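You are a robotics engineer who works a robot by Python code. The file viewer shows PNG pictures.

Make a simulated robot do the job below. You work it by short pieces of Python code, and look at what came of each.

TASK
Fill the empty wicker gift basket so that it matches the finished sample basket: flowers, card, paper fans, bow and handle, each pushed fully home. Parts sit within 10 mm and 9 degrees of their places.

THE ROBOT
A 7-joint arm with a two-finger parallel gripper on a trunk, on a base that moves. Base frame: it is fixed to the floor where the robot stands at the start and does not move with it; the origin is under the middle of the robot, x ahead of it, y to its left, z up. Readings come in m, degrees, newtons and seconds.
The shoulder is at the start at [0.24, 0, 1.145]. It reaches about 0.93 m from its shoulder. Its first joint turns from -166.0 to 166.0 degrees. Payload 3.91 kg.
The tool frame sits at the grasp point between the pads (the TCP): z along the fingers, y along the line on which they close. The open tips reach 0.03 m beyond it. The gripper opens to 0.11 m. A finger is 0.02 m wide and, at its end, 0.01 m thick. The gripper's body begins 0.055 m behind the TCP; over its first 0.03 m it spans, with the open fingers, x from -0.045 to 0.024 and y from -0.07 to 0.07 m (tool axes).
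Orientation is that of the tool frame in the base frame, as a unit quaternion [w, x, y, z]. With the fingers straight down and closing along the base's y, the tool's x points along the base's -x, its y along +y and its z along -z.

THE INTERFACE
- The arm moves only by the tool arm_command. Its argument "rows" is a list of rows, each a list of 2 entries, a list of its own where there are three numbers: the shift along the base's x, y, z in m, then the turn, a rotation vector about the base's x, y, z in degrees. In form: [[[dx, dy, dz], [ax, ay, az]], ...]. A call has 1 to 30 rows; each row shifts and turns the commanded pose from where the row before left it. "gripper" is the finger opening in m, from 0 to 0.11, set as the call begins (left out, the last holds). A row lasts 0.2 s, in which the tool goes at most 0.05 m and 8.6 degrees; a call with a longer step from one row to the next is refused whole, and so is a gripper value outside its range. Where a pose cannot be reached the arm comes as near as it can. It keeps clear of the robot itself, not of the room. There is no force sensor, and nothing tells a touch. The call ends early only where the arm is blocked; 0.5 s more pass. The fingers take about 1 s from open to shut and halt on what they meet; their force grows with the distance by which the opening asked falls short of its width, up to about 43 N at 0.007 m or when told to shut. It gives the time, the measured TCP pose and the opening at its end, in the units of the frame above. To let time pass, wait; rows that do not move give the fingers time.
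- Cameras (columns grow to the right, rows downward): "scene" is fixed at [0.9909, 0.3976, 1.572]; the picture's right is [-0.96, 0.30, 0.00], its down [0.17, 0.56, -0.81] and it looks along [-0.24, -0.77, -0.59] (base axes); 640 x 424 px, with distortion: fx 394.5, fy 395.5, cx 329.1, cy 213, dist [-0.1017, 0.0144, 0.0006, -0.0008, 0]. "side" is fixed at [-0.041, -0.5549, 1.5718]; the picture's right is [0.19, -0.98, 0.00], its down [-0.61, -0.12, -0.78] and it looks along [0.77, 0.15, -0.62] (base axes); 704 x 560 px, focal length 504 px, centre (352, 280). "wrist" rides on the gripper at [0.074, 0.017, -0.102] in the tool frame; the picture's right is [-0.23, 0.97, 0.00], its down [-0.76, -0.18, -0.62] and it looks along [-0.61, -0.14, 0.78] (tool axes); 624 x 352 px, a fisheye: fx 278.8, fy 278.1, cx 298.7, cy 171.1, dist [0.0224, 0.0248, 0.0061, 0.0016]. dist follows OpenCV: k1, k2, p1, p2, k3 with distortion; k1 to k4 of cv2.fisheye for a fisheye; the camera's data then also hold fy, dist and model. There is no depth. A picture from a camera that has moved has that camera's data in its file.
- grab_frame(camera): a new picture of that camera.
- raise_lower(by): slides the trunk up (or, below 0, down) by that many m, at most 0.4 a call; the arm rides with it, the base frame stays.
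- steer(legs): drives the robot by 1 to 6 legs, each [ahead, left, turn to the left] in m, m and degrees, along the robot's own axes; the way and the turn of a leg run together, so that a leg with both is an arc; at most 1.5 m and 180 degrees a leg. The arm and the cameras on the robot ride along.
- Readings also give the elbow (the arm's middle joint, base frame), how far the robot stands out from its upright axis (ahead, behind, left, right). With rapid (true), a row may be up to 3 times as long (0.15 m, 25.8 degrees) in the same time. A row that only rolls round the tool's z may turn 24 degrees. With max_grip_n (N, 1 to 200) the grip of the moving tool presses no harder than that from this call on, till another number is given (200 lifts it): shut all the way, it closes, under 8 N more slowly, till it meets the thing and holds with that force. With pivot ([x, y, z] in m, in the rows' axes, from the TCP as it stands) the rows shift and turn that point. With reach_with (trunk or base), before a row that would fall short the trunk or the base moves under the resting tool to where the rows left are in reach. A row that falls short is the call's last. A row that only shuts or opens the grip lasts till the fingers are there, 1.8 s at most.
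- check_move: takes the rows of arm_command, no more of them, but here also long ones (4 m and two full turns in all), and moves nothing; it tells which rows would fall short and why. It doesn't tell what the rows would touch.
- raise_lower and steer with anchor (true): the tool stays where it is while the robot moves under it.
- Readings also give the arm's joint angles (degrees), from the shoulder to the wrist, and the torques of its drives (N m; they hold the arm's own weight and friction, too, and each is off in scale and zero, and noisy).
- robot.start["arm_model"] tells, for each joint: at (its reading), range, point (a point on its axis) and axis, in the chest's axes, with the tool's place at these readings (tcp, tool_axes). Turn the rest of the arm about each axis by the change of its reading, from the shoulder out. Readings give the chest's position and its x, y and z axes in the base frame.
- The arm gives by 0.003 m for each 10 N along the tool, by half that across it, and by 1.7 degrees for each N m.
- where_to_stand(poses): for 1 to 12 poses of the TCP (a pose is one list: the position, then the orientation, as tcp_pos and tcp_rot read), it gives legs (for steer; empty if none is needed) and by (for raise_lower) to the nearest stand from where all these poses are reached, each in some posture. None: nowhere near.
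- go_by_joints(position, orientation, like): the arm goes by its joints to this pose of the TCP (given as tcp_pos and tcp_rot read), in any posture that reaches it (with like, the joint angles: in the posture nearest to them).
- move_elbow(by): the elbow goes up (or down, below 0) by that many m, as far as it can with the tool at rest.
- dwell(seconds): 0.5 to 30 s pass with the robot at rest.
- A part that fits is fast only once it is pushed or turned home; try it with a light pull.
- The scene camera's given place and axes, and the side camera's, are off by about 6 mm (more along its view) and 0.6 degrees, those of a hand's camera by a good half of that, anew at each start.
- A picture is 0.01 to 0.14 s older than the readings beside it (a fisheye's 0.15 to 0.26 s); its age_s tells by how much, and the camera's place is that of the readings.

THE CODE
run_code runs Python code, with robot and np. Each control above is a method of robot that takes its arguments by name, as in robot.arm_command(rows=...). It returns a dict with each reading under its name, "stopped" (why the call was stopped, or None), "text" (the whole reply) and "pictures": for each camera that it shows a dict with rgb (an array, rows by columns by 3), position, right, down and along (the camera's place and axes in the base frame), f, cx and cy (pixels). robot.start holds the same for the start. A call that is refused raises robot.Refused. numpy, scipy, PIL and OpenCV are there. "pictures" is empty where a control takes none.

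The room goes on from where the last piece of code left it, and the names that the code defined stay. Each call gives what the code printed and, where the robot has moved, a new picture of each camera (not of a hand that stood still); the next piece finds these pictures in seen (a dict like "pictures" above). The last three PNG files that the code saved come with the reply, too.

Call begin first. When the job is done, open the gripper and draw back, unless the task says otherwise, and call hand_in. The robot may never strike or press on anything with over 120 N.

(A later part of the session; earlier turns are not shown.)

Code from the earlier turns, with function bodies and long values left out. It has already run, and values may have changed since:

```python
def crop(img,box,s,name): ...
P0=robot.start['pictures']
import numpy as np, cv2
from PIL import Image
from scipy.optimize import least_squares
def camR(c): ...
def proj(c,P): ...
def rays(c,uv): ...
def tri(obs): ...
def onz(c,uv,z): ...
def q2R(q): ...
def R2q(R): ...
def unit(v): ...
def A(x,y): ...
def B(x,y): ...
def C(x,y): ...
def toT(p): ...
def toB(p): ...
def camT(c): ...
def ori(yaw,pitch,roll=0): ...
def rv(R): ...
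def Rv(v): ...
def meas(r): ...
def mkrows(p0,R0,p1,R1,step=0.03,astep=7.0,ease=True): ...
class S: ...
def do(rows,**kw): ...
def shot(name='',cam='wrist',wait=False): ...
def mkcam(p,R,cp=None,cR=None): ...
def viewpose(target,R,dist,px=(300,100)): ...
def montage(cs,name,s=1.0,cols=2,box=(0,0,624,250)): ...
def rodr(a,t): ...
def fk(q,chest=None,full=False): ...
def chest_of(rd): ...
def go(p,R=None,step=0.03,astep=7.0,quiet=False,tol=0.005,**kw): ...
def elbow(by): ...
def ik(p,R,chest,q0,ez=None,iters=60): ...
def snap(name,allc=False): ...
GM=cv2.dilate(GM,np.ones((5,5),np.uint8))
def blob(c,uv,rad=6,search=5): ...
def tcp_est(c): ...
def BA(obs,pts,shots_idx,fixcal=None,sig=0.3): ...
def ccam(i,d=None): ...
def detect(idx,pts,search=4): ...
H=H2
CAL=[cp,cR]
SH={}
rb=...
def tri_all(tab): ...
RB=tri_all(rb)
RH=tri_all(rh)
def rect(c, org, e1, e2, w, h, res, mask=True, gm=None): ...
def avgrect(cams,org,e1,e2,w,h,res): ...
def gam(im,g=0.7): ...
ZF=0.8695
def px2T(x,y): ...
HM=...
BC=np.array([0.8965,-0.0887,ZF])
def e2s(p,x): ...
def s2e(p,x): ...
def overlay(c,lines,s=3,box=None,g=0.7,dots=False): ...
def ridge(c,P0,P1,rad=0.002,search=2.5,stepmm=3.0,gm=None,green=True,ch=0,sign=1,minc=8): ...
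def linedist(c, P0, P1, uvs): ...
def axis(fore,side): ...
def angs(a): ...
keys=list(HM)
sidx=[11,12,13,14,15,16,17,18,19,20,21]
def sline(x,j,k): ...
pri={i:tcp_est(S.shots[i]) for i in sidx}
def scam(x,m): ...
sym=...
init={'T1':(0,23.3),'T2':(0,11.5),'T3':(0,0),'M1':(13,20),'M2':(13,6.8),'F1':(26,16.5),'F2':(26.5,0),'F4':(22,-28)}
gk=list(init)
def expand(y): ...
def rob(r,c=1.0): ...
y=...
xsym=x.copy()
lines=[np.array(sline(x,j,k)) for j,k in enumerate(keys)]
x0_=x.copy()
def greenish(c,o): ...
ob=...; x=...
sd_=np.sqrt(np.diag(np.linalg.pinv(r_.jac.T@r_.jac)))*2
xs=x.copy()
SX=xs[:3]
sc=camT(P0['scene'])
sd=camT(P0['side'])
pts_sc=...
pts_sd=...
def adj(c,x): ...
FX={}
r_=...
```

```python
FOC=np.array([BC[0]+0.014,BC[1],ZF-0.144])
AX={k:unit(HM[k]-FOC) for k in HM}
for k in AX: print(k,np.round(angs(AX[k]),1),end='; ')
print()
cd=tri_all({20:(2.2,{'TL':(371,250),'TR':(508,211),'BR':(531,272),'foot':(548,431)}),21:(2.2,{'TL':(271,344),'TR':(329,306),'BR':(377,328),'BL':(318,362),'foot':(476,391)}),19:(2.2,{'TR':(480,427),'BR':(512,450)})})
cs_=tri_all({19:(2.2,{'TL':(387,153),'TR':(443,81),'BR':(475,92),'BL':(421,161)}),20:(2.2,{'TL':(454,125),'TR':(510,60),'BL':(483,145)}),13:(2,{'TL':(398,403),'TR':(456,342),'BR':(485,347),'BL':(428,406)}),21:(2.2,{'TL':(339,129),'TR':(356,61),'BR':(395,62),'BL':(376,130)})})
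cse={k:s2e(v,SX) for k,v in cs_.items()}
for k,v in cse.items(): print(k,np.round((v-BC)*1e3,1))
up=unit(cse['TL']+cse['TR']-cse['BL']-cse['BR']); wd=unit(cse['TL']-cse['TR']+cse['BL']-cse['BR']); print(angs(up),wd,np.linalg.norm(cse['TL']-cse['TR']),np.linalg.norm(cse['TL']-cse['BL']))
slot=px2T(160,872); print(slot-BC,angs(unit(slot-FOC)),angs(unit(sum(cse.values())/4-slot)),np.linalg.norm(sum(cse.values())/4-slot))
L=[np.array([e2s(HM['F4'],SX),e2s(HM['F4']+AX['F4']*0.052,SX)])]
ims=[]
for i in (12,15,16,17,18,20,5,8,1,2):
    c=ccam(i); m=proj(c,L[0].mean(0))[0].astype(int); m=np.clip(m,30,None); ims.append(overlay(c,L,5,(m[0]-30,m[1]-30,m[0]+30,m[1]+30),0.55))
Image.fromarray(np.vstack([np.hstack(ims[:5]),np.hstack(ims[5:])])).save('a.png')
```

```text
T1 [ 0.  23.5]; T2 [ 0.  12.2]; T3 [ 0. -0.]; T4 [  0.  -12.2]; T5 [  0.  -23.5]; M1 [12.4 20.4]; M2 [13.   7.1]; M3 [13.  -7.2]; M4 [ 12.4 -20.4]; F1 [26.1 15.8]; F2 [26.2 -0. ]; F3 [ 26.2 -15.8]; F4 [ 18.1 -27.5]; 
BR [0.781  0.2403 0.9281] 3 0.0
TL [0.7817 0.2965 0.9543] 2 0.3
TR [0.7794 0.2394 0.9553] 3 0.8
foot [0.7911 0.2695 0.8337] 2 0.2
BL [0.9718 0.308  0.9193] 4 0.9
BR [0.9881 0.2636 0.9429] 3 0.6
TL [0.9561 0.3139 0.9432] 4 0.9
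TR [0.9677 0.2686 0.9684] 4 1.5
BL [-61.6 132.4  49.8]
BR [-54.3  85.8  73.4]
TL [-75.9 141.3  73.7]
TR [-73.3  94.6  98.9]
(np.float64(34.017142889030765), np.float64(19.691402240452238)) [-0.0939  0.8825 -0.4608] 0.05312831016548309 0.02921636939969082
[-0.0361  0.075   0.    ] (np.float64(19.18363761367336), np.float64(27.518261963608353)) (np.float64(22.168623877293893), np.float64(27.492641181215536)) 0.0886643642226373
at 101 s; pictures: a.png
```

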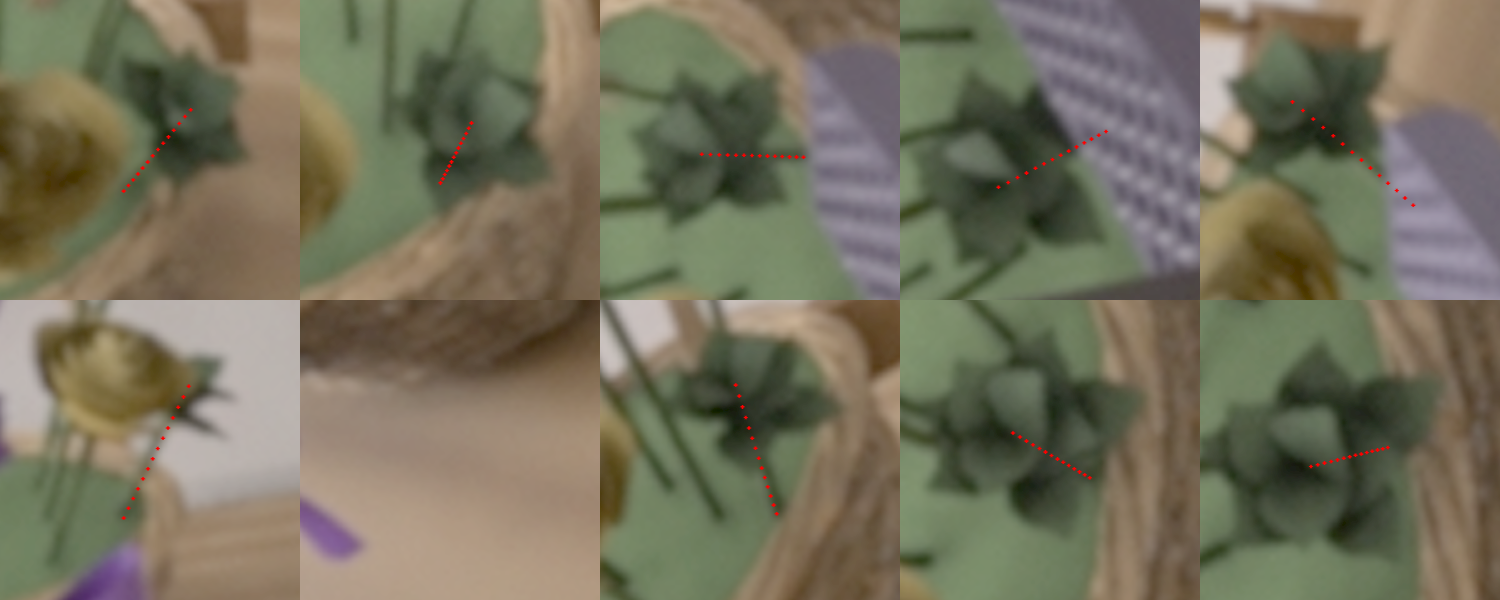

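```python
go([0.70,-0.22,1.08],ori(-15,35,0),tol=0.008)
S.last=robot.raise_lower(by=0.22,anchor=True); print(S.last['stopped'],S.last['joint angles'],toT(S.last['elbow']))
go([0.80,-0.16,1.08],ori(0,80,0),tol=0.008)
go([0.82,-0.16,1.06],ori(0,90,90),tol=0.008)
ch=chest_of(S.last); print(ch[0])
q0=S.last['joint angles']
def Rax(a,xdir):
    z=-unit(a); x=np.asarray(xdir,float); x=unit(x-z*(x@z)); return np.array([x,np.cross(z,x),z]).T
tests=[('F1',HM['F1']+AX['F1']*0.09,Rax(AX['F1'],[0,-1,0])),('F2',HM['F2']+AX['F2']*0.09,Rax(AX['F2'],[0,-1,0])),('F4',HM['F4']+AX['F4']*0.07,Rax(AX['F4'],[0.6,-0.8,0])),
('M1',HM['M1']+AX['M1']*0.18,Rax(AX['M1'],[0,-1,0])),('M4',HM['M4']+AX['M4']*0.18,Rax(AX['M4'],[0,-1,0])),
('T1',HM['T1']+AX['T1']*0.23,Rax(AX['T1'],[0,-1,0])),('T3',HM['T3']+AX['T3']*0.26,Rax(AX['T3'],[0,-1,0])),('T5',HM['T5']+AX['T5']*0.23,Rax(AX['T5'],[0,-1,0])),
('00',[0.784,-0.331,0.91],ori(0,90,180)),('03',[0.784,-0.559,0.91],ori(0,90,180)),('13',[0.87,-0.559,1.05],ori(0,90,180)),('23',[0.957,-0.559,1.1],ori(0,90,180)),('22',[0.957,-0.483,1.12],ori(0,90,180)),('30',[1.042,-0.331,1.1],ori(0,90,180))]
for du in (0.14,0.20,0.28):
    c2=(ch[0]+[du,0,0],ch[1]); print('shoulder',c2[0]+[0.1,0,0])
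    for n,p,R in tests:
        best=None
        for ez in (0.0,0.05,0.1,0.15,0.19):
            q,e,m,pts=ik(np.array(p),R,c2,q0,ez=c2[0][2]+ez)
            if e<1e-3 and (best is None or m>best[1]): best=(q,m,ez)
        print('  ',n,None if best is None else (np.round(best[0]),round(best[1]),best[2]))
```

```text
at [ 0.7035 -0.2223  1.0783] err [ 3.5 -2.3 -1.7] [-0.22 -0.17 -0.21] gap 0.11 q [-64.8, 109.8, 51.3, 125.0, 95.9, 74.9, -56.8] elb [0.42 0.14 1.07]
None [-66.5, 94.9, 81.3, 143.1, 131.4, 67.4, -71.7] [0.4204 0.1613 1.1815]
at [ 0.8018 -0.1627  1.0785] err [ 1.8 -2.7 -1.5] [-0.23  0.08 -0.02] gap 0.11 q [-48.2, 104.0, 82.7, 96.2, 82.7, 88.9, -48.7] elb [0.51 0.09 1.24]
at [ 0.8241 -0.163   1.0605] err [ 4.1 -3.   0.5] [-0.16 -0.03 -0.04] gap 0.11 q [-40.8, 99.6, 82.9, 83.3, 81.1, 97.9, 47.1] elb [0.54 0.05 1.21]
[ 0.1508 -0.1559  1.1443]
shoulder [ 0.3908 -0.1559  1.1443]
   F1 (array([-93.,  90.,  93., 130.,  95.,  58.,  56.]), 17, 0.0)
   F2 (array([-78., 107.,  99., 138., 110.,  59.,  23.]), 9, 0.1)
   F4 (array([-40.,  99., 102., 120., 109.,  99., -30.]), 16, 0.05)
   M1 (array([-83.,  89.,  77., 107.,  74.,  83.,  69.]), 32, 0.0)
   M4 (array([-43., 106.,  87., 117.,  92., 101.,  16.]), 14, 0.1)
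   T1 (array([-67.,  97.,  80.,  75.,  62.,  97.,  78.]), 18, 0.05)
   T3 (array([-54., 105.,  76.,  90.,  75., 103.,  50.]), 12, 0.1)
   T5 (array([-27., 115.,  97.,  90.,  77., 104.,  32.]), 9, 0.15)
   00 (array([-34.,  90.,  95., 118.,  92.,  86.,  97.]), 29, 0.0)
   03 (array([ 2., 90., 95., 89., 89., 85., 90.]), 30, 0.0)
   13 (array([  7., 107.,  97.,  68.,  72.,  90., 107.]), 17, 0.1)
   23 (array([ 22., 108., 106.,  30.,  67.,  98., 130.]), 16, 0.1)
   22 (array([  4., 106.,  87.,  52.,  79., 102., 124.]), 13, 0.1)
   30 (array([ -7., 107.,  95.,  44.,  75.,  98., 143.]), 17, 0.1)
shoulder [ 0.4508 -0.1559  1.1443]
   F1 (array([-102.,   99.,   97.,  139.,   93.,   50.,   56.]), 8, 0.05)
   F2 (array([-83., 123., 104., 148., 113.,  45.,  12.]), -1, 0.19)
   F4 (array([-40., 108., 106., 131., 104.,  93., -40.]), 16, 0.1)
   M1 (array([-92.,  89.,  77., 117.,  72.,  83.,  68.]), 30, 0.0)
   M4 (array([-47., 106.,  84., 128.,  89., 103.,   8.]), 12, 0.1)
   T1 (array([-77.,  97.,  79.,  89.,  60.,  96.,  74.]), 19, 0.05)
   T3 (array([-62., 104.,  73., 103.,  72., 103.,  45.]), 12, 0.1)
   T5 (array([-32., 115.,  91., 103.,  75., 105.,  23.]), 9, 0.15)
   00 (array([-35.,  90.,  95., 128.,  93.,  86.,  88.]), 19, 0.0)
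   03 (array([ 2., 90., 95., 98., 90., 85., 80.]), 30, 0.0)
   13 (array([  3., 106.,  93.,  81.,  73.,  90.,  97.]), 18, 0.1)
   23 (array([ 10., 106.,  91.,  57.,  76.,  98., 113.]), 17, 0.1)
   22 (array([ -3., 105.,  83.,  70.,  78., 102., 111.]), 13, 0.1)
   30 (array([-18., 106.,  87.,  68.,  76.,  98., 129.]), 17, 0.1)
shoulder [ 0.5308 -0.1559  1.1443]
   F1 (array([-112.,  123.,  105.,  150.,   83.,   25.,   64.]), -3, 0.19)
   F2 (array([-96., 123., 100., 161., 119.,  47.,  10.]), -14, 0.19)
   F4 (array([-37., 116., 109., 144.,  99.,  88., -54.]), 3, 0.15)
   M1 (array([-105.,   89.,   76.,  128.,   69.,   83.,   69.]), 19, 0.0)
   M4 (array([-49., 105.,  79., 141.,  84., 105.,  -3.]), 6, 0.1)
   T1 (array([-90.,  97.,  77., 104.,  58.,  94.,  72.]), 21, 0.05)
   T3 (array([-71., 104.,  67., 118.,  67., 102.,  38.]), 13, 0.1)
   T5 (array([-38., 114.,  85., 117.,  71., 107.,  12.]), 8, 0.15)
   00 (array([-35.,  91.,  96., 140.,  94.,  86.,  75.]), 7, 0.0)
   03 (array([  5.,  90.,  95., 109.,  91.,  85.,  68.]), 30, 0.0)
   13 (array([  2., 106.,  88.,  95.,  74.,  90.,  84.]), 18, 0.1)
   23 (array([  4., 106.,  85.,  77.,  76.,  98.,  98.]), 17, 0.1)
   22 (array([ -8., 105.,  79.,  88.,  75., 102.,  97.]), 13, 0.1)
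   30 (array([-26., 105.,  82.,  89.,  75.,  98., 116.]), 17, 0.1)
at 112 s; pictures: scene, wrist, side
```

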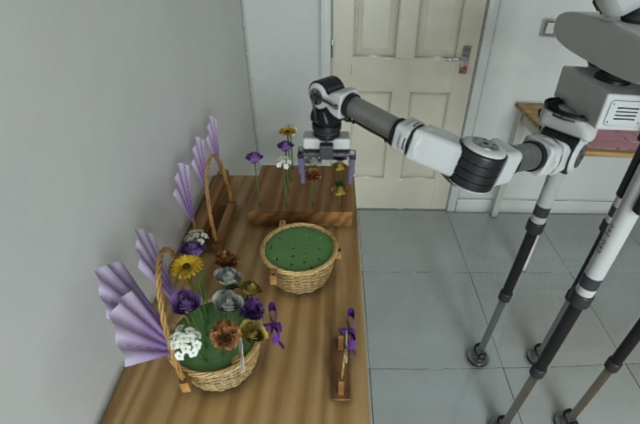

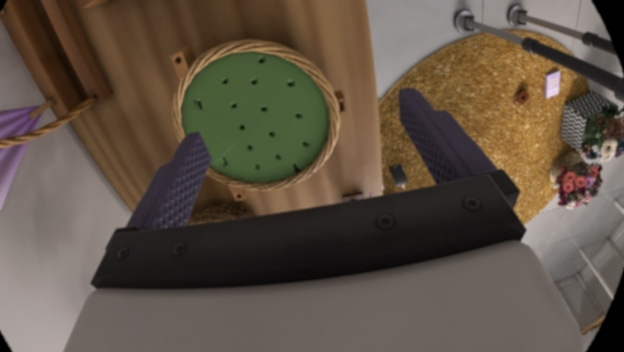

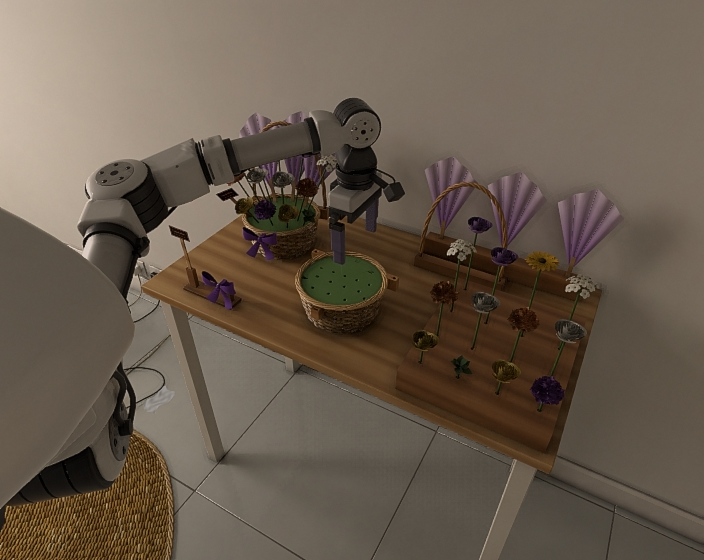

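```python
S.last=robot.steer(legs=[[0.08,0,0]],anchor=True); print(S.last['stopped'],chest_of(S.last)[0],meas(S.last)[0]-S.p)
def nudge(dp,dr=(0,0,0),pivot=None,n=1,pad=1):
    kw={} if pivot is None else {'pivot':toB(pivot).tolist()}
    rows=[[toB(np.array(dp)/n).tolist(),toB(np.array(dr)/n).tolist()]]*n+[[[0,0,0],[0,0,0]]]*pad
    return do(rows,**kw)
def gmask(gap,grow=0.002):
    c=mkcam(np.zeros(3),np.eye(3),*CAL); m=np.zeros((352,624),np.uint8)
    cv2.fillPoly(m,[np.array([(0,352),(60,352),(92,283),(108,229),(188,219),(433,181),(505,166),(522,190),(529,235),(590,352)],np.int32)],1)
    for s in(-1,1):
        for (z0,z1,t) in((0.0,0.031,0.010),(-0.055,0.002,0.019)):
            pts=np.array([[x,s*y,z] for x in(-0.01-grow,0.01+grow) for y in(gap/2-grow/2,gap/2+t+grow/2) for z in np.linspace(z0,z1+grow/2,5)])
            cv2.fillConvexPoly(m,cv2.convexHull(np.round(proj(c,pts)).astype(np.int32)),1)
    return m
GM0=GM.copy()
def vpose(c,pts=None,use=None,sp=0.6,sa=0.12,extra=None,search=4,verbose=False,init=None):
    """tool pose from the holes, with the readings as a prior"""
    global GM
    pts=H if pts is None else pts
    GM=gmask(c['rd']['finger_gap']); 
    if extra is not None: GM=GM|extra
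    p0,R0=tcp_est(c) if init is None else init; x=np.zeros(6)
    for srch in (search,2):
        cam=mkcam(p0+x[:3]*1e-3,Rv(x[3:])@R0,*CAL); cam['rgb']=c['rgb']; cam['cam']='wrist'
        ob={}
        for k,p in pts.items():
            if use is not None and k not in use: continue
            b=blob(cam,proj(cam,p)[0],search=srch)
            if b is not None: ob[k]=b
        if not ob: break
        Pw=np.array([pts[k] for k in ob]); uv=np.array(list(ob.values()))
        r=least_squares(lambda x:np.concatenate([x[:3]/sp,x[3:]/sa,rob((proj(mkcam(p0+x[:3]*1e-3,Rv(x[3:])@R0,*CAL),Pw)-uv).ravel()/0.15,3)]),x); x=r.x
    GM=GM0
    c['ref']=(p0+x[:3]*1e-3,Rv(x[3:])@R0); c['nh']=len(ob)
    if verbose and ob: print('holes',list(ob),'corr',np.round(x,2),'rms',round(float(np.sqrt(np.mean(r.fun[6:]**2))*0.15),2))
    return c['ref']
go([0.89,-0.10,1.0],ori(0,90,90),tol=0.008)
c=snap('t'); p,R=vpose(c,verbose=True); print(np.round((p-S.p)*1e3,2),np.round(rv(R@S.R.T),2))
cum=np.zeros(3); pa=p
for d in ([1,0,0],[1,0,0],[1,0,0],[-1,0,0],[-1,0,0],[-1,0,0],[0,1,0],[0,1,0],[0,1,0],[0,-1,0],[0,-1,0],[0,-1,0],[0,0,-3],[0,0,-3],[0,0,6]):
    nudge(np.array(d)*1e-3); cum+=d; c=shot('t'); p,R1=vpose(c); print(cum,np.round((p-pa)*1e3,2),np.round(rv(R1@R.T),2),'read',np.round((c['meas'][0]-pa)*1e3,1),c['nh'],c['rd']['time_s'])
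```

```text
None [ 0.232  -0.1541  1.1454] [ 0.0017 -0.0027  0.0009]
at [ 0.8912 -0.104   1.0005] err [ 1.2 -4.   0.5] [-0.23 -0.12 -0.11] gap 0.11 q [-48.7, 95.1, 86.5, 88.1, 84.9, 93.5, 51.0] elb [0.59 0.1  1.18]
holes ['T1', 'T2', 'T3', 'T4', 'T5', 'M1', 'M2', 'M3', 'M4', 'F1', 'F2', 'F3'] corr [ 1.08 -0.33  0.06 -0.14 -0.03 -0.16] rms 0.1
[ 2.46 -3.86  0.44] [-0.42 -0.3  -0.21]
[1. 0. 0.] [ 1.18 -0.02 -1.23] [0.04 0.1  0.01] read [ 0.9  0.1 -1.3] 12 117.3
[2. 0. 0.] [ 1.75  0.   -1.46] [0.03 0.11 0.03] read [ 1.3  0.8 -1.1] 12 117.7
[3. 0. 0.] [ 2.8  -0.01 -1.6 ] [0.05 0.11 0.03] read [ 2.3  0.4 -0.3] 12 118.2
[2. 0. 0.] [ 2.58 -0.02 -1.5 ] [-0.   -0.01  0.01] read [ 1.2  0.4 -0.4] 12 118.8
[1. 0. 0.] [ 0.95  0.73 -1.51] [ 0.09 -0.    0.03] read [ 0.6  1.  -1.4] 12 119.6
[0. 0. 0.] [ 1.42  0.57 -1.48] [ 0.08 -0.    0.03] read [-0.3  0.7 -1. ] 12 120.1
[0. 1. 0.] [ 1.43  1.53 -1.55] [ 0.12 -0.    0.05] read [-0.3  0.8 -0.5] 12 120.9
[0. 2. 0.] [ 1.15  1.32 -1.44] [0.02 0.07 0.03] read [ 1.1  2.3 -0.5] 12 121.4
[0. 3. 0.] [ 1.96  2.32 -1.4 ] [ 0.   -0.    0.02] read [ 1.4  3.4 -0.6] 12 122.0
[0. 2. 0.] [ 1.86  2.53 -1.49] [ 0.09 -0.05  0.04] read [ 0.4  2.6 -0.9] 12 122.5
[0. 1. 0.] [ 1.08  1.28 -2.08] [ 0.03 -0.05 -0.02] read [ 0.7  2.6 -2. ] 12 123.0
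[0. 0. 0.] [ 0.96  1.06 -2.32] [ 0.07  0.01 -0.  ] read [ 0.1  0.3 -0.3] 12 123.5
[ 0.  0. -3.] [ 1.29 -0.05 -4.79] [0.14 0.09 0.05] read [ 1.2  0.9 -4. ] 12 124.2
[ 0.  0. -6.] [ 1.02 -0.   -6.58] [0.06 0.   0.01] read [-0.8  0.5 -6.8] 12 124.8
[0. 0. 0.] [ 1.66  0.23 -3.3 ] [-0.04  0.04  0.03] read [ 0.2  1.  -0.9] 12 125.3
at 125 s; pictures: scene, wrist, side
```

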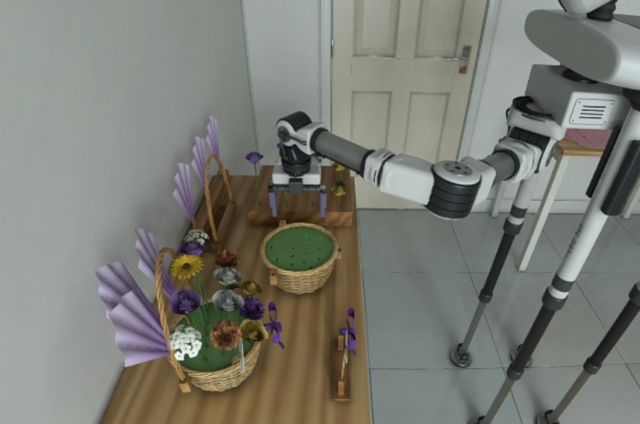

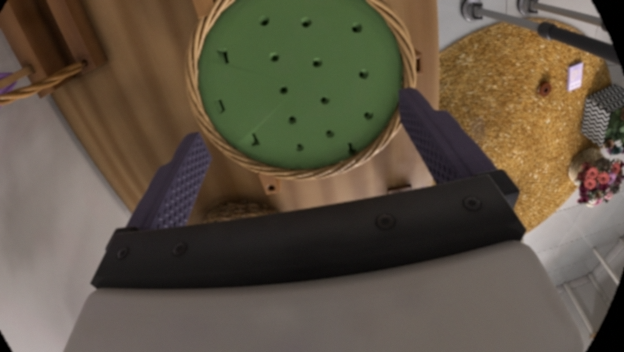

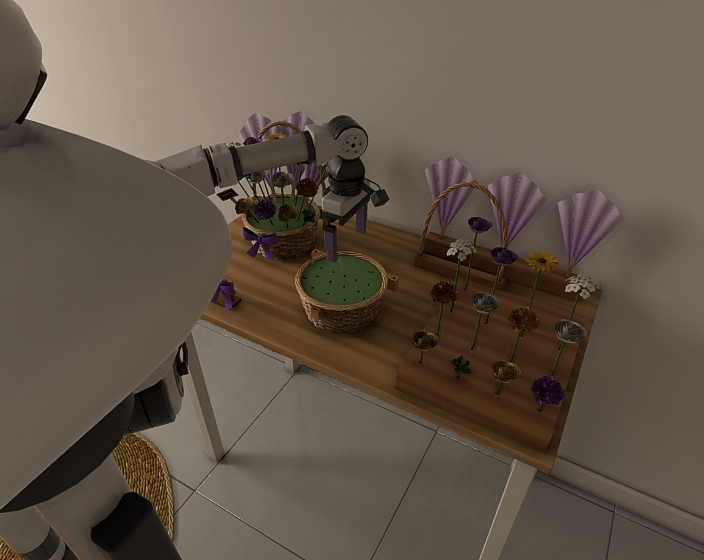

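```python
ZR=0.8355
RK={f'{r}{c}':np.array([0.784+0.0861*r,-0.3311-0.0760*c,ZR]) for r in range(4) for c in range(4) if r<3 or c==0}
def sideview(c,P,w=0.08,h=0.10,res=0.00025,g=0.6,grid=True,gm=None):
    d=P-c['position']; e1=unit(np.cross(d,[0,0,1]))
    im,ok=rect(c,P,e1,[0,0,-1],w,h,res); im=gam(im,g).copy()
    if grid:
        for zz in np.arange(np.ceil((P[2]-h/2)*100)/100,P[2]+h/2,0.01):
            yy=int((P[2]+h/2-zz)/res); cv2.line(im,(0,yy),(12,yy),(255,255,0),1); cv2.putText(im,'%d'%round(zz*1e3),(14,yy+4),0,0.4,(255,255,0),1)
        for xx in np.arange(-0.03,0.031,0.01): X=int((w/2+xx)/res); cv2.line(im,(X,0),(X,10 if abs(xx)>1e-6 else 30),(255,0,0),1)
        cv2.putText(im,'el %d'%np.degrees(np.arctan2(-d[2],np.hypot(d[0],d[1]))),(im.shape[1]-60,im.shape[0]-6),0,0.5,(255,255,0),1)
    return im
sel=[('02',36),('03',36),('01',33),('10',36),('13',32),('20',22),('30',22),('22',29),('21',26),('23',29)]
ims=[sideview(ccam(i),np.array([RK[k][0],RK[k][1],RH[k][2]-0.01])) for k,i in sel]
Image.fromarray(np.vstack([np.hstack(ims[:5]),np.hstack(ims[5:])])).save('a.png')
```

```text
at 125 s; pictures: a.png
```

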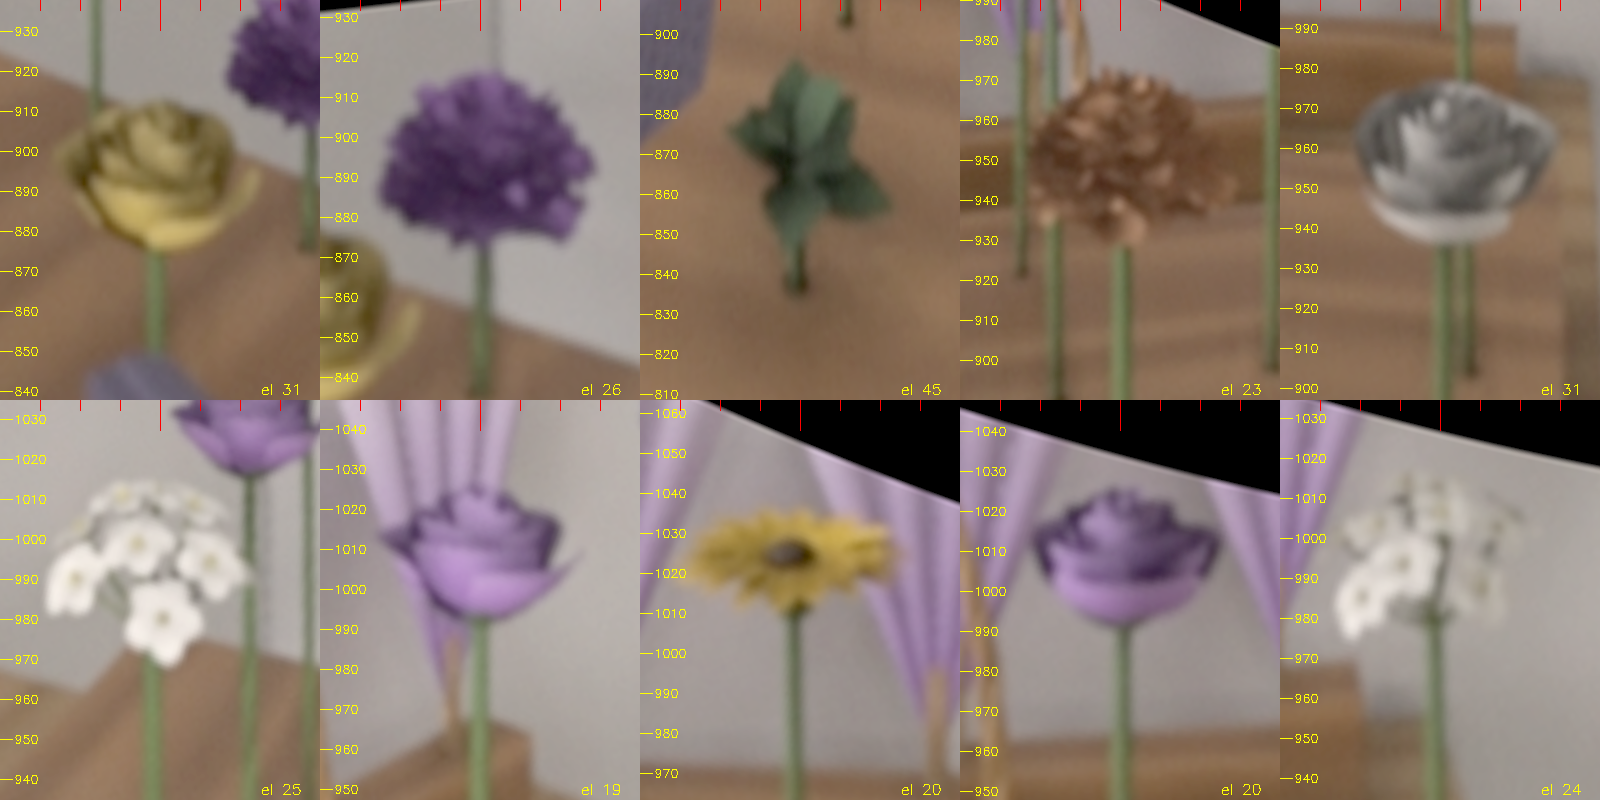

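```python
def rebase(n=2,use_vis=False):
    # take out the standing offset between my nominal pose and the measured one
    for i in range(n):
        c=shot('rb',wait=True); p,R=vpose(c) if use_vis else tcp_est(c)
        e=S.p-p; ea=rv(S.R@R.T)
        if np.linalg.norm(e)<0.0009 and np.linalg.norm(ea)<0.25: break
        nudge(e*0.9,ea*0.8)
    return c
go([0.86,-0.13,1.04],ori(0,90,130),tol=0.008)
rebase(1)
go([0.784,-0.26,1.02],ori(0,90,180),gripper=0.07)
go([0.784,-0.331,0.96],ori(0,90,180))
c=snap('h00',True); print(np.round((tcp_est(c)[0]-S.p)*1e3,1))
k='00'; Image.fromarray(overlay(ccam(c),[np.array([RK[k],RK[k]+[0,0,0.06]])],3,(120,0,500,230))).save('a.png')
```

```text
at [ 0.8619 -0.1331  1.038 ] err [ 1.9 -3.1 -2. ] [-0.09 -0.06 -0.19] gap 0.11 q [-49.2, 97.2, 82.3, 94.4, 82.1, 96.9, 84.7] elb [0.59 0.1  1.2 ]
at [ 0.7853 -0.2604  1.0224] err [ 1.3 -0.4  2.4] [-0.19  0.43  0.18] gap 0.0699 q [-40.9, 95.3, 81.5, 109.0, 81.8, 96.2, 111.7] elb [0.62 0.06 1.18]
at [ 0.7838 -0.3321  0.9611] err [-0.2 -1.1  1.1] [-0.04  0.23  0.18] gap 0.0699 q [-30.7, 91.3, 87.7, 106.1, 88.0, 91.9, 105.1] elb [0.65 0.   1.15]
[ 0.3 -1.4  1.9]
at 133 s; pictures: scene, wrist, side, a.png
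```

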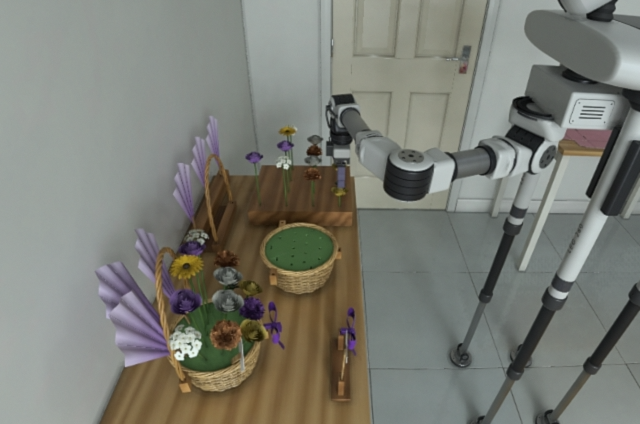

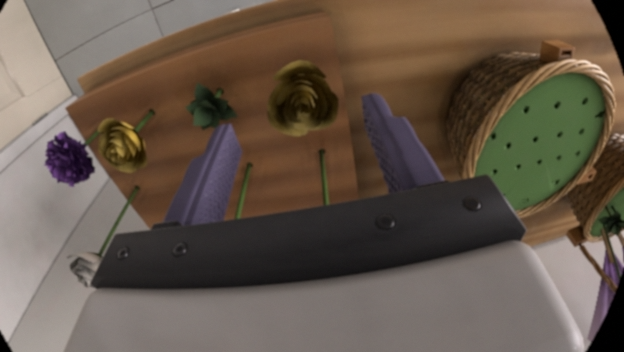

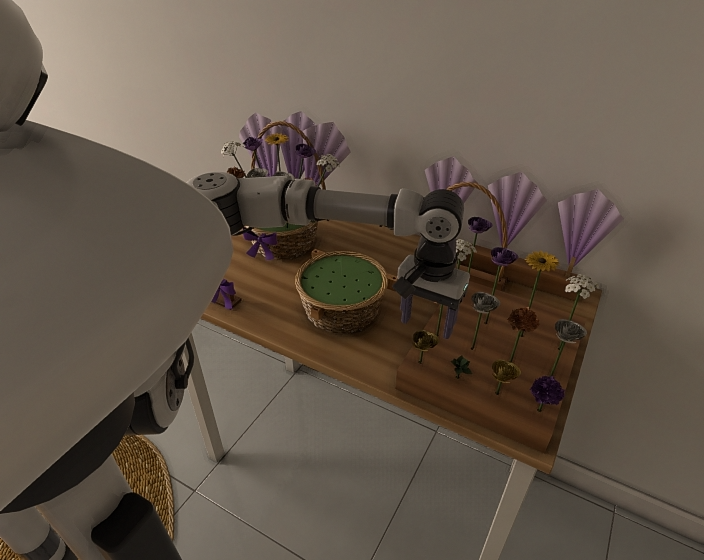

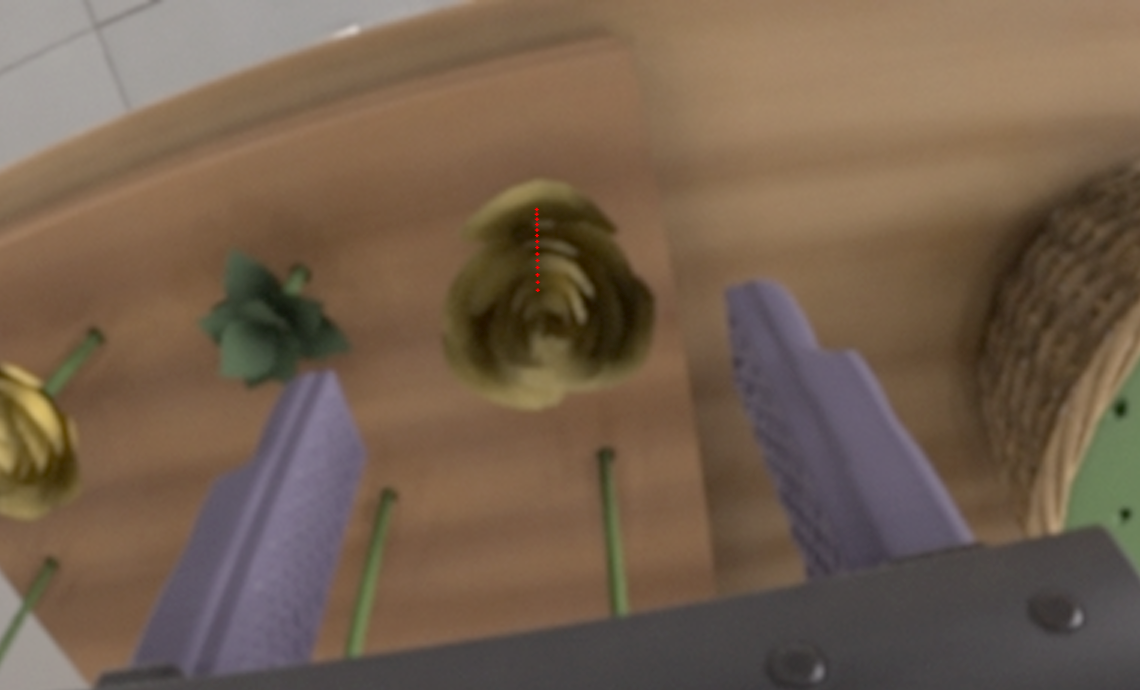

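```python
cc=ccam(c)
for k,uv in {'10':(606,453),'11':(388,493),'01':(302,271),'02':(95,333),'12':(52,565)}.items():
    print(k,np.round((onz(cc,[((uv[0]+.5)/3-.5+120,(uv[1]+.5)/3-.5)],ZR)[0]-RK[k])*1e3,1))
go([0.784,-0.3305,0.905],step=0.015)
c=rebase(2); print(np.round((tcp_est(c)[0]-S.p)*1e3,1))
c0=snap('pre')
def grip(g,f=None,n=6):
    kw={} if f is None else {'max_grip_n':f}
    o=do([[[0,0,0],[0,0,0]]]*n,gripper=g,**kw); print('gap',o['finger_gap'],'tcp',np.round((meas(o)[0]-S.p)*1e3,1)); return o
grip(0.0,12,n=8)
c1=snap('grip')
montage([c0,c1],'a.png',3,cols=1,box=(150,30,470,230))
```

```text
10 [0.2 3.9 0. ]
11 [-0.5  3.8  0. ]
01 [1.1 4.5 0. ]
02 [0.5 4.4 0. ]
12 [  1.  -71.9   0. ]
at [ 0.7838 -0.3315  0.9062] err [-0.2 -1.   1.2] [-0.04  0.23  0.18] gap 0.0699 q [-31.0, 87.7, 93.1, 106.1, 93.0, 87.8, 105.3] elb [0.66 0.01 1.13]
[0.5 0.3 1.6]
gap 0.0481 tcp [-0.2 -0.4  0.2]
at 141 s; pictures: scene, wrist, side, a.png
```

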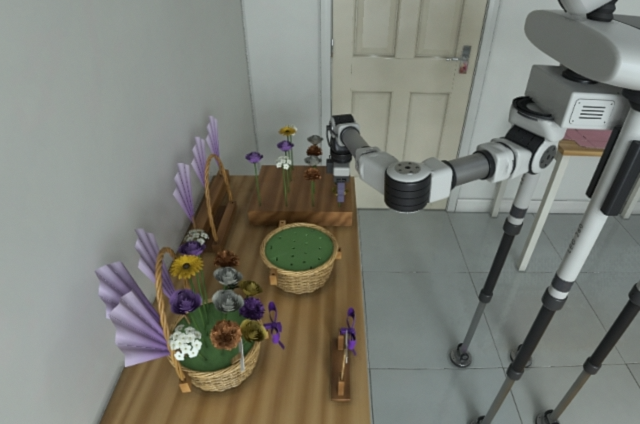

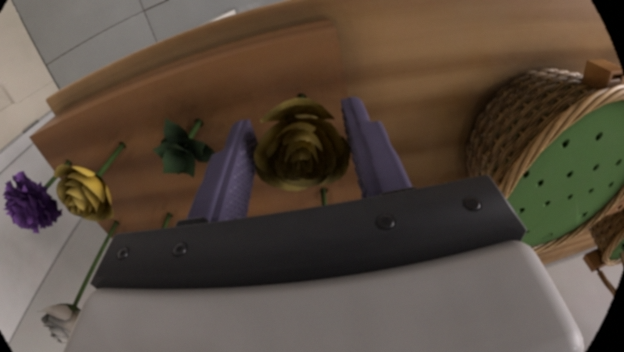

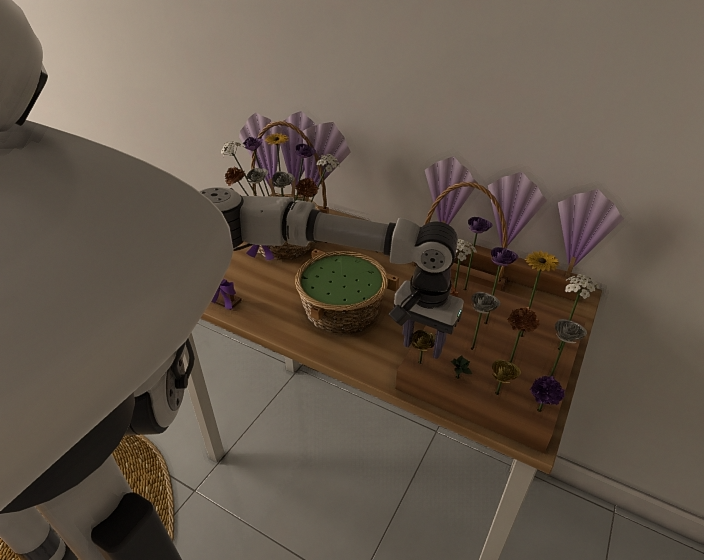

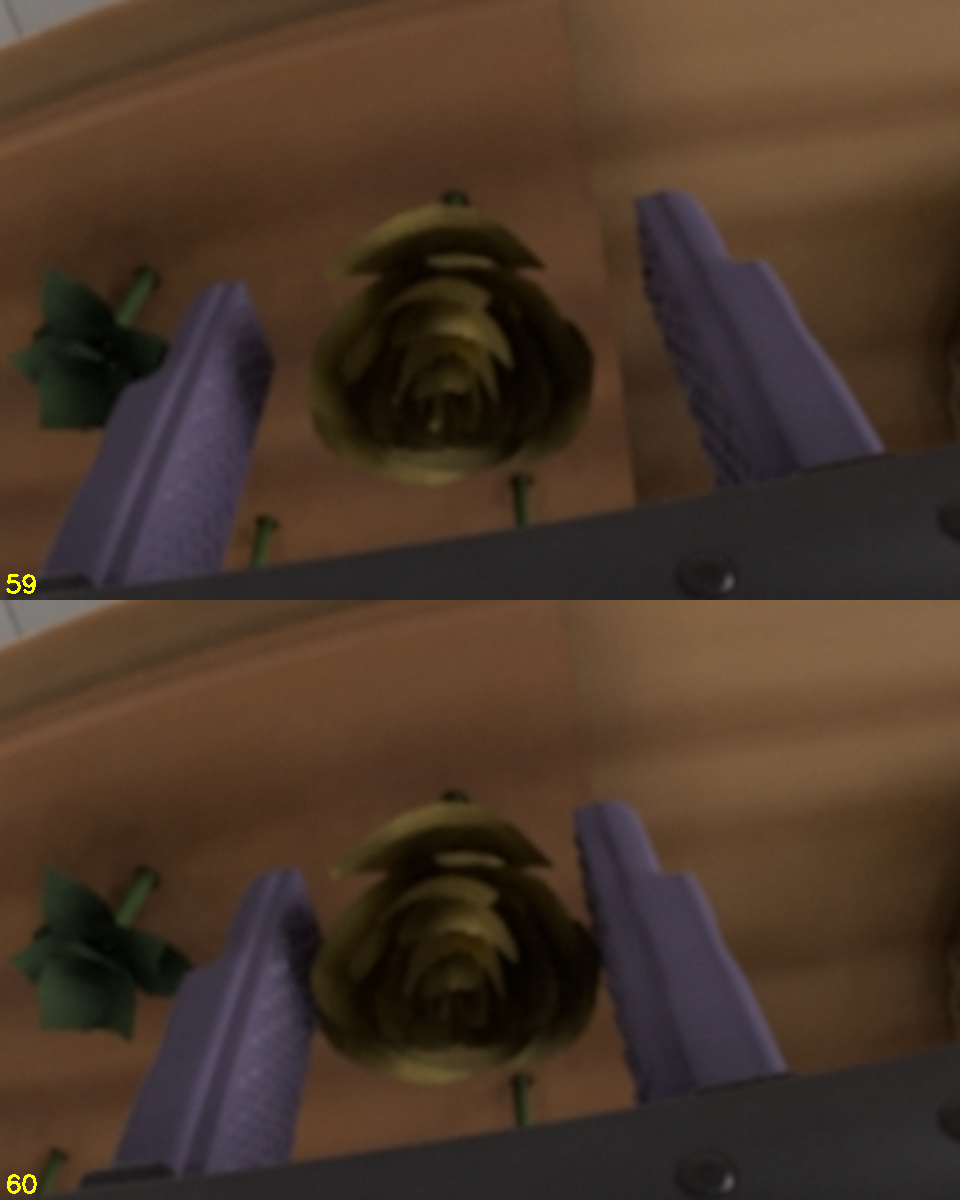

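```python
ims=[]
for i in (54,60,22,36):
    c=S.shots[i]; print(i,c['name'],c['cam'])
for i in [s['i'] for s in S.shots if s['name']=='h00' and s['cam']=='wrist']+[60,22,36]:
    c=ccam(i); ims.append(overlay(c,[np.array([p]) for p in list(RK.values())+list(H.values())],2.4,(0,0,624,260),0.6))
Image.fromarray(np.vstack(ims[:2])).save('a.png'); Image.fromarray(np.vstack(ims[2:])).save('b.png')
```

```text
54 h00 wrist
60 grip wrist
22 rack wrist
36 rack wrist
at 141 s; pictures: a.png, b.png
```

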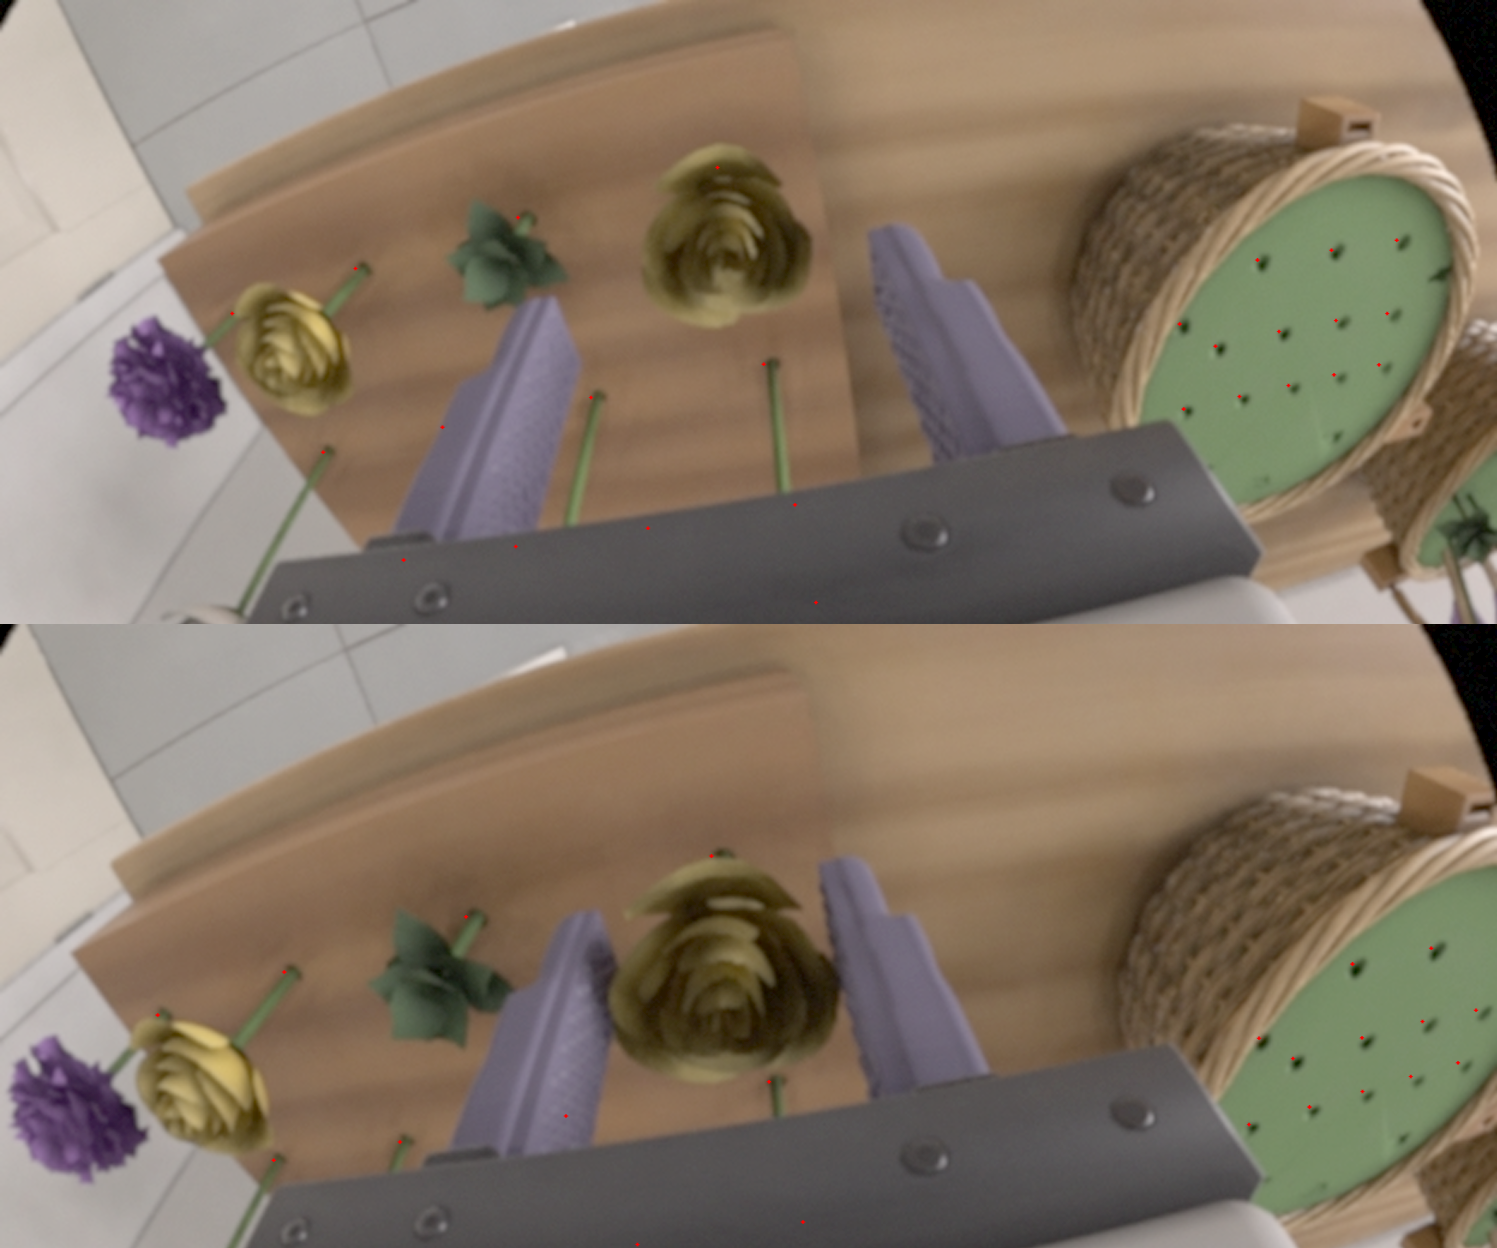

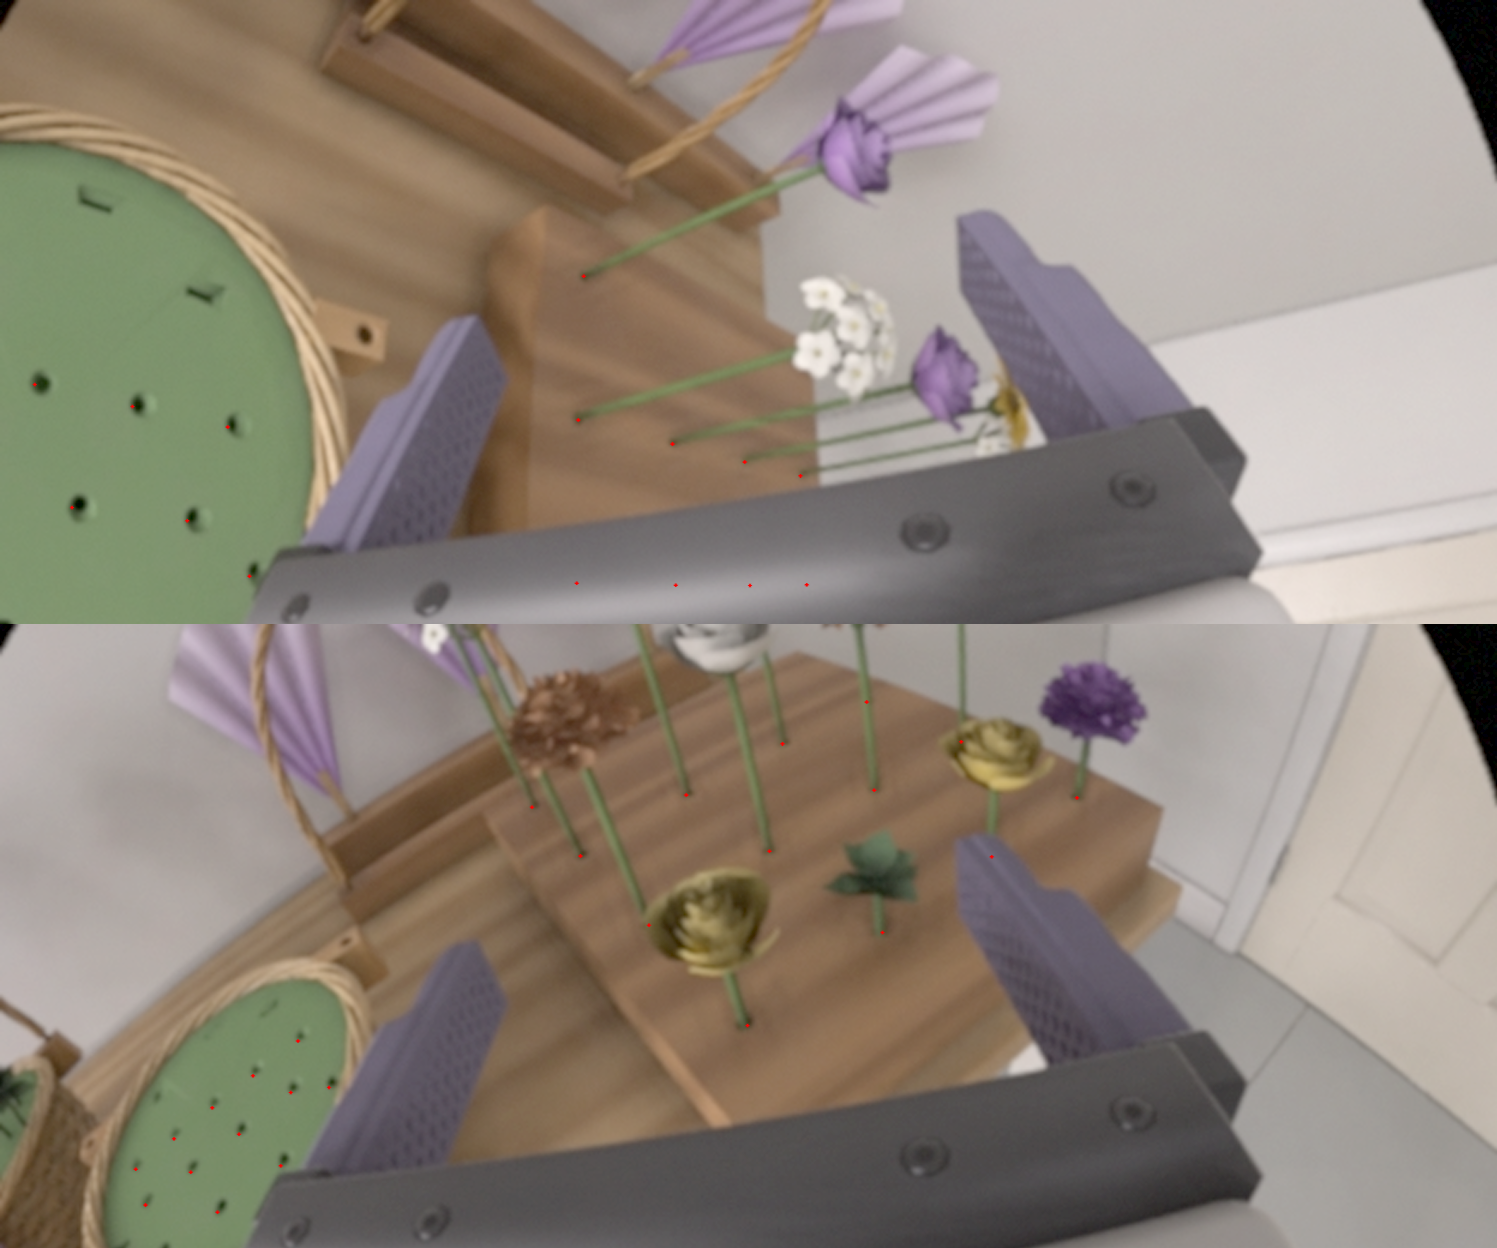

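```python
wi=[s['i'] for s in S.shots if s['cam']=='wrist']
for s in S.shots: s.pop('ref',None)
idx=[0,1,2,3,4,5,6,7,8,10,11,13,19,21,22,36,37,41,46,52,53,54,59]
print([(i,S.shots[i]['name']) for i in idx])
def detect2(idx,pts,search):
    global GM
    obs=[]
    for i in idx:
        c=ccam(i); GM=gmask(S.shots[i]['rd']['finger_gap'])
        o=[]
        for k,p in pts.items():
            d=p-c['position']
            if np.linalg.norm(d)>0.40 or -d[2]/np.linalg.norm(d)<0.45: continue
            b=blob(c,proj(c,p)[0],search=search)
            if b is not None: o.append((i,k,b))
        obs+=o; print(i,len(o),end='; ')
    GM=GM0; print(); return obs
obs=detect2(idx,H,5)
for i,(s,d) in rb.items():
    for k,uv in d.items(): obs.append((i,'r'+k,(np.array(uv)+.5)/s-.5))
for k,uv in {'10':(606,453),'11':(388,493),'01':(302,271),'02':(95,333),'13':(52,565)}.items(): obs.append((54,'r'+k,(np.array(uv)+.5)/3-.5+[120,0]))
for k,uv in {'00':(455,198),'10':(522,480),'11':(267,522),'01':(147,274)}.items(): obs.append((59,'r'+k,(np.array(uv)+.5)/3-.5+[150,30]))
idx2=sorted({o[0] for o in obs}); pts=dict(H); pts.update({'r'+k:v for k,v in RK.items()})
res,cp,cR,d,X2,sd_=BA(obs,pts,idx2,sig=0.2)
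print(res.x[:6],sd_[:6]); print(np.c_[idx2,np.round(d,2)]); print('rms px',np.sqrt(np.median(res.fun[6+6*len(idx2):]**2))*0.2)
for k in X2: print(k,X2[k])
```

```text
[(0, 'b0'), (1, 'b1'), (2, 'basket'), (3, 'basket'), (4, 'basket'), (5, 'basket'), (6, 'basket'), (7, 'basket'), (8, 'basket'), (10, 'basket'), (11, 's'), (13, 's'), (19, 'cardbow'), (21, 'cardbow'), (22, 'rack'), (36, 'rack'), (37, 't'), (41, 't'), (46, 't'), (52, 't'), (53, 'rb'), (54, 'h00'), (59, 'pre')]
0 13; 1 10; 2 13; 3 12; 4 12; 5 12; 6 11; 7 11; 8 10; 10 11; 11 7; 13 2; 19 6; 21 2; 22 6; 36 9; 37 12; 41 12; 46 12; 52 12; 53 13; 54 11; 59 5; 
[-3.699   0.2562 -1.9067  0.1347  0.2808 -0.0524] [0.2965 0.2692 0.3651 0.0466 0.0608 0.048 ]
[[ 0.   -0.84 -0.26 -0.35 -0.03  0.09  0.09]
 [ 1.   -0.21 -0.2  -0.76 -0.02  0.    0.03]
 [ 2.   -0.14  0.09 -0.64  0.03 -0.11  0.15]
 [ 3.   -0.1   0.48  0.06 -0.03  0.02  0.07]
 [ 4.    0.81 -0.33 -0.48  0.02 -0.16  0.28]
 [ 5.   -0.03 -0.71  0.24 -0.01 -0.03 -0.03]
 [ 6.   -1.06  0.05  0.12  0.    0.04  0.01]
 [ 7.    0.42 -0.5   1.15  0.03 -0.02 -0.12]
 [ 8.    0.38 -0.38  0.2  -0.02  0.01 -0.07]
 [10.    0.4  -0.07  1.19  0.07 -0.01 -0.04]
 [11.   -0.16 -0.06 -0.16  0.    0.03 -0.03]
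 [13.    0.03 -0.06  0.11 -0.03  0.    0.01]
 [19.   -0.6   0.57 -0.2   0.1   0.06 -0.03]
 [21.   -0.18  0.11 -0.05  0.01  0.01 -0.02]
 [22.    0.18  0.63  1.09  0.12  0.02 -0.07]
 [25.    0.41  0.12 -0.42  0.08 -0.02  0.03]
 [26.   -0.71  0.09  0.66 -0.02  0.03  0.02]
 [29.    0.47  0.16  0.27  0.06 -0.09  0.05]
 [32.    0.15  0.61 -0.25 -0.15  0.06  0.05]
 [33.   -0.65 -0.51  0.28  0.03 -0.04 -0.12]
 [36.   -0.26  0.93 -0.12  0.1   0.05 -0.06]
 [37.    0.26  0.12  0.16 -0.   -0.    0.03]
 [41.    0.68 -0.53 -0.37 -0.08 -0.02  0.02]
 [46.    0.08 -0.74  0.15 -0.07 -0.02  0.02]
 [52.   -0.09  0.68 -1.33 -0.03  0.01  0.02]
 [53.    0.41  0.29  0.68  0.05 -0.07  0.01]
 [54.    0.   -0.21 -0.38 -0.09  0.06 -0.1 ]
 [59.    0.   -0.25 -0.46 -0.03  0.03 -0.03]]
rms px 0.07260062418243782
T1 [ 0.9101 -0.0258  0.8694]
T2 [ 0.9103 -0.0574  0.869 ]
T3 [ 0.9104 -0.0876  0.869 ]
T4 [ 0.9104 -0.1177  0.8689]
T5 [ 0.9104 -0.1493  0.8692]
M1 [ 0.8788 -0.0351  0.8694]
M2 [ 0.8776 -0.0699  0.8688]
M3 [ 0.8775 -0.1051  0.8688]
M4 [ 0.8787 -0.1402  0.869 ]
F1 [ 0.8399 -0.0467  0.8694]
F2 [ 0.8401 -0.0874  0.8691]
F3 [ 0.8399 -0.1283  0.8692]
F4 [ 0.8637 -0.162   0.8692]
r00 [ 0.7843 -0.3282  0.8353]
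r01 [ 0.7853 -0.405   0.8341]
r02 [ 0.7844 -0.4809  0.8355]
r03 [ 0.7833 -0.5573  0.8361]
r10 [ 0.8707 -0.3286  0.8349]
r11 [ 0.8702 -0.4049  0.8352]
r12 [ 0.8705 -0.4816  0.8356]
r13 [ 0.8706 -0.557   0.8364]
r20 [ 0.9559 -0.3288  0.8355]
r21 [ 0.9555 -0.4047  0.836 ]
r22 [ 0.9567 -0.481   0.8356]
r23 [ 0.9565 -0.557   0.8362]
r30 [ 1.0414 -0.3288  0.8358]
at 141 s; pictures: none, as the robot has not moved
```

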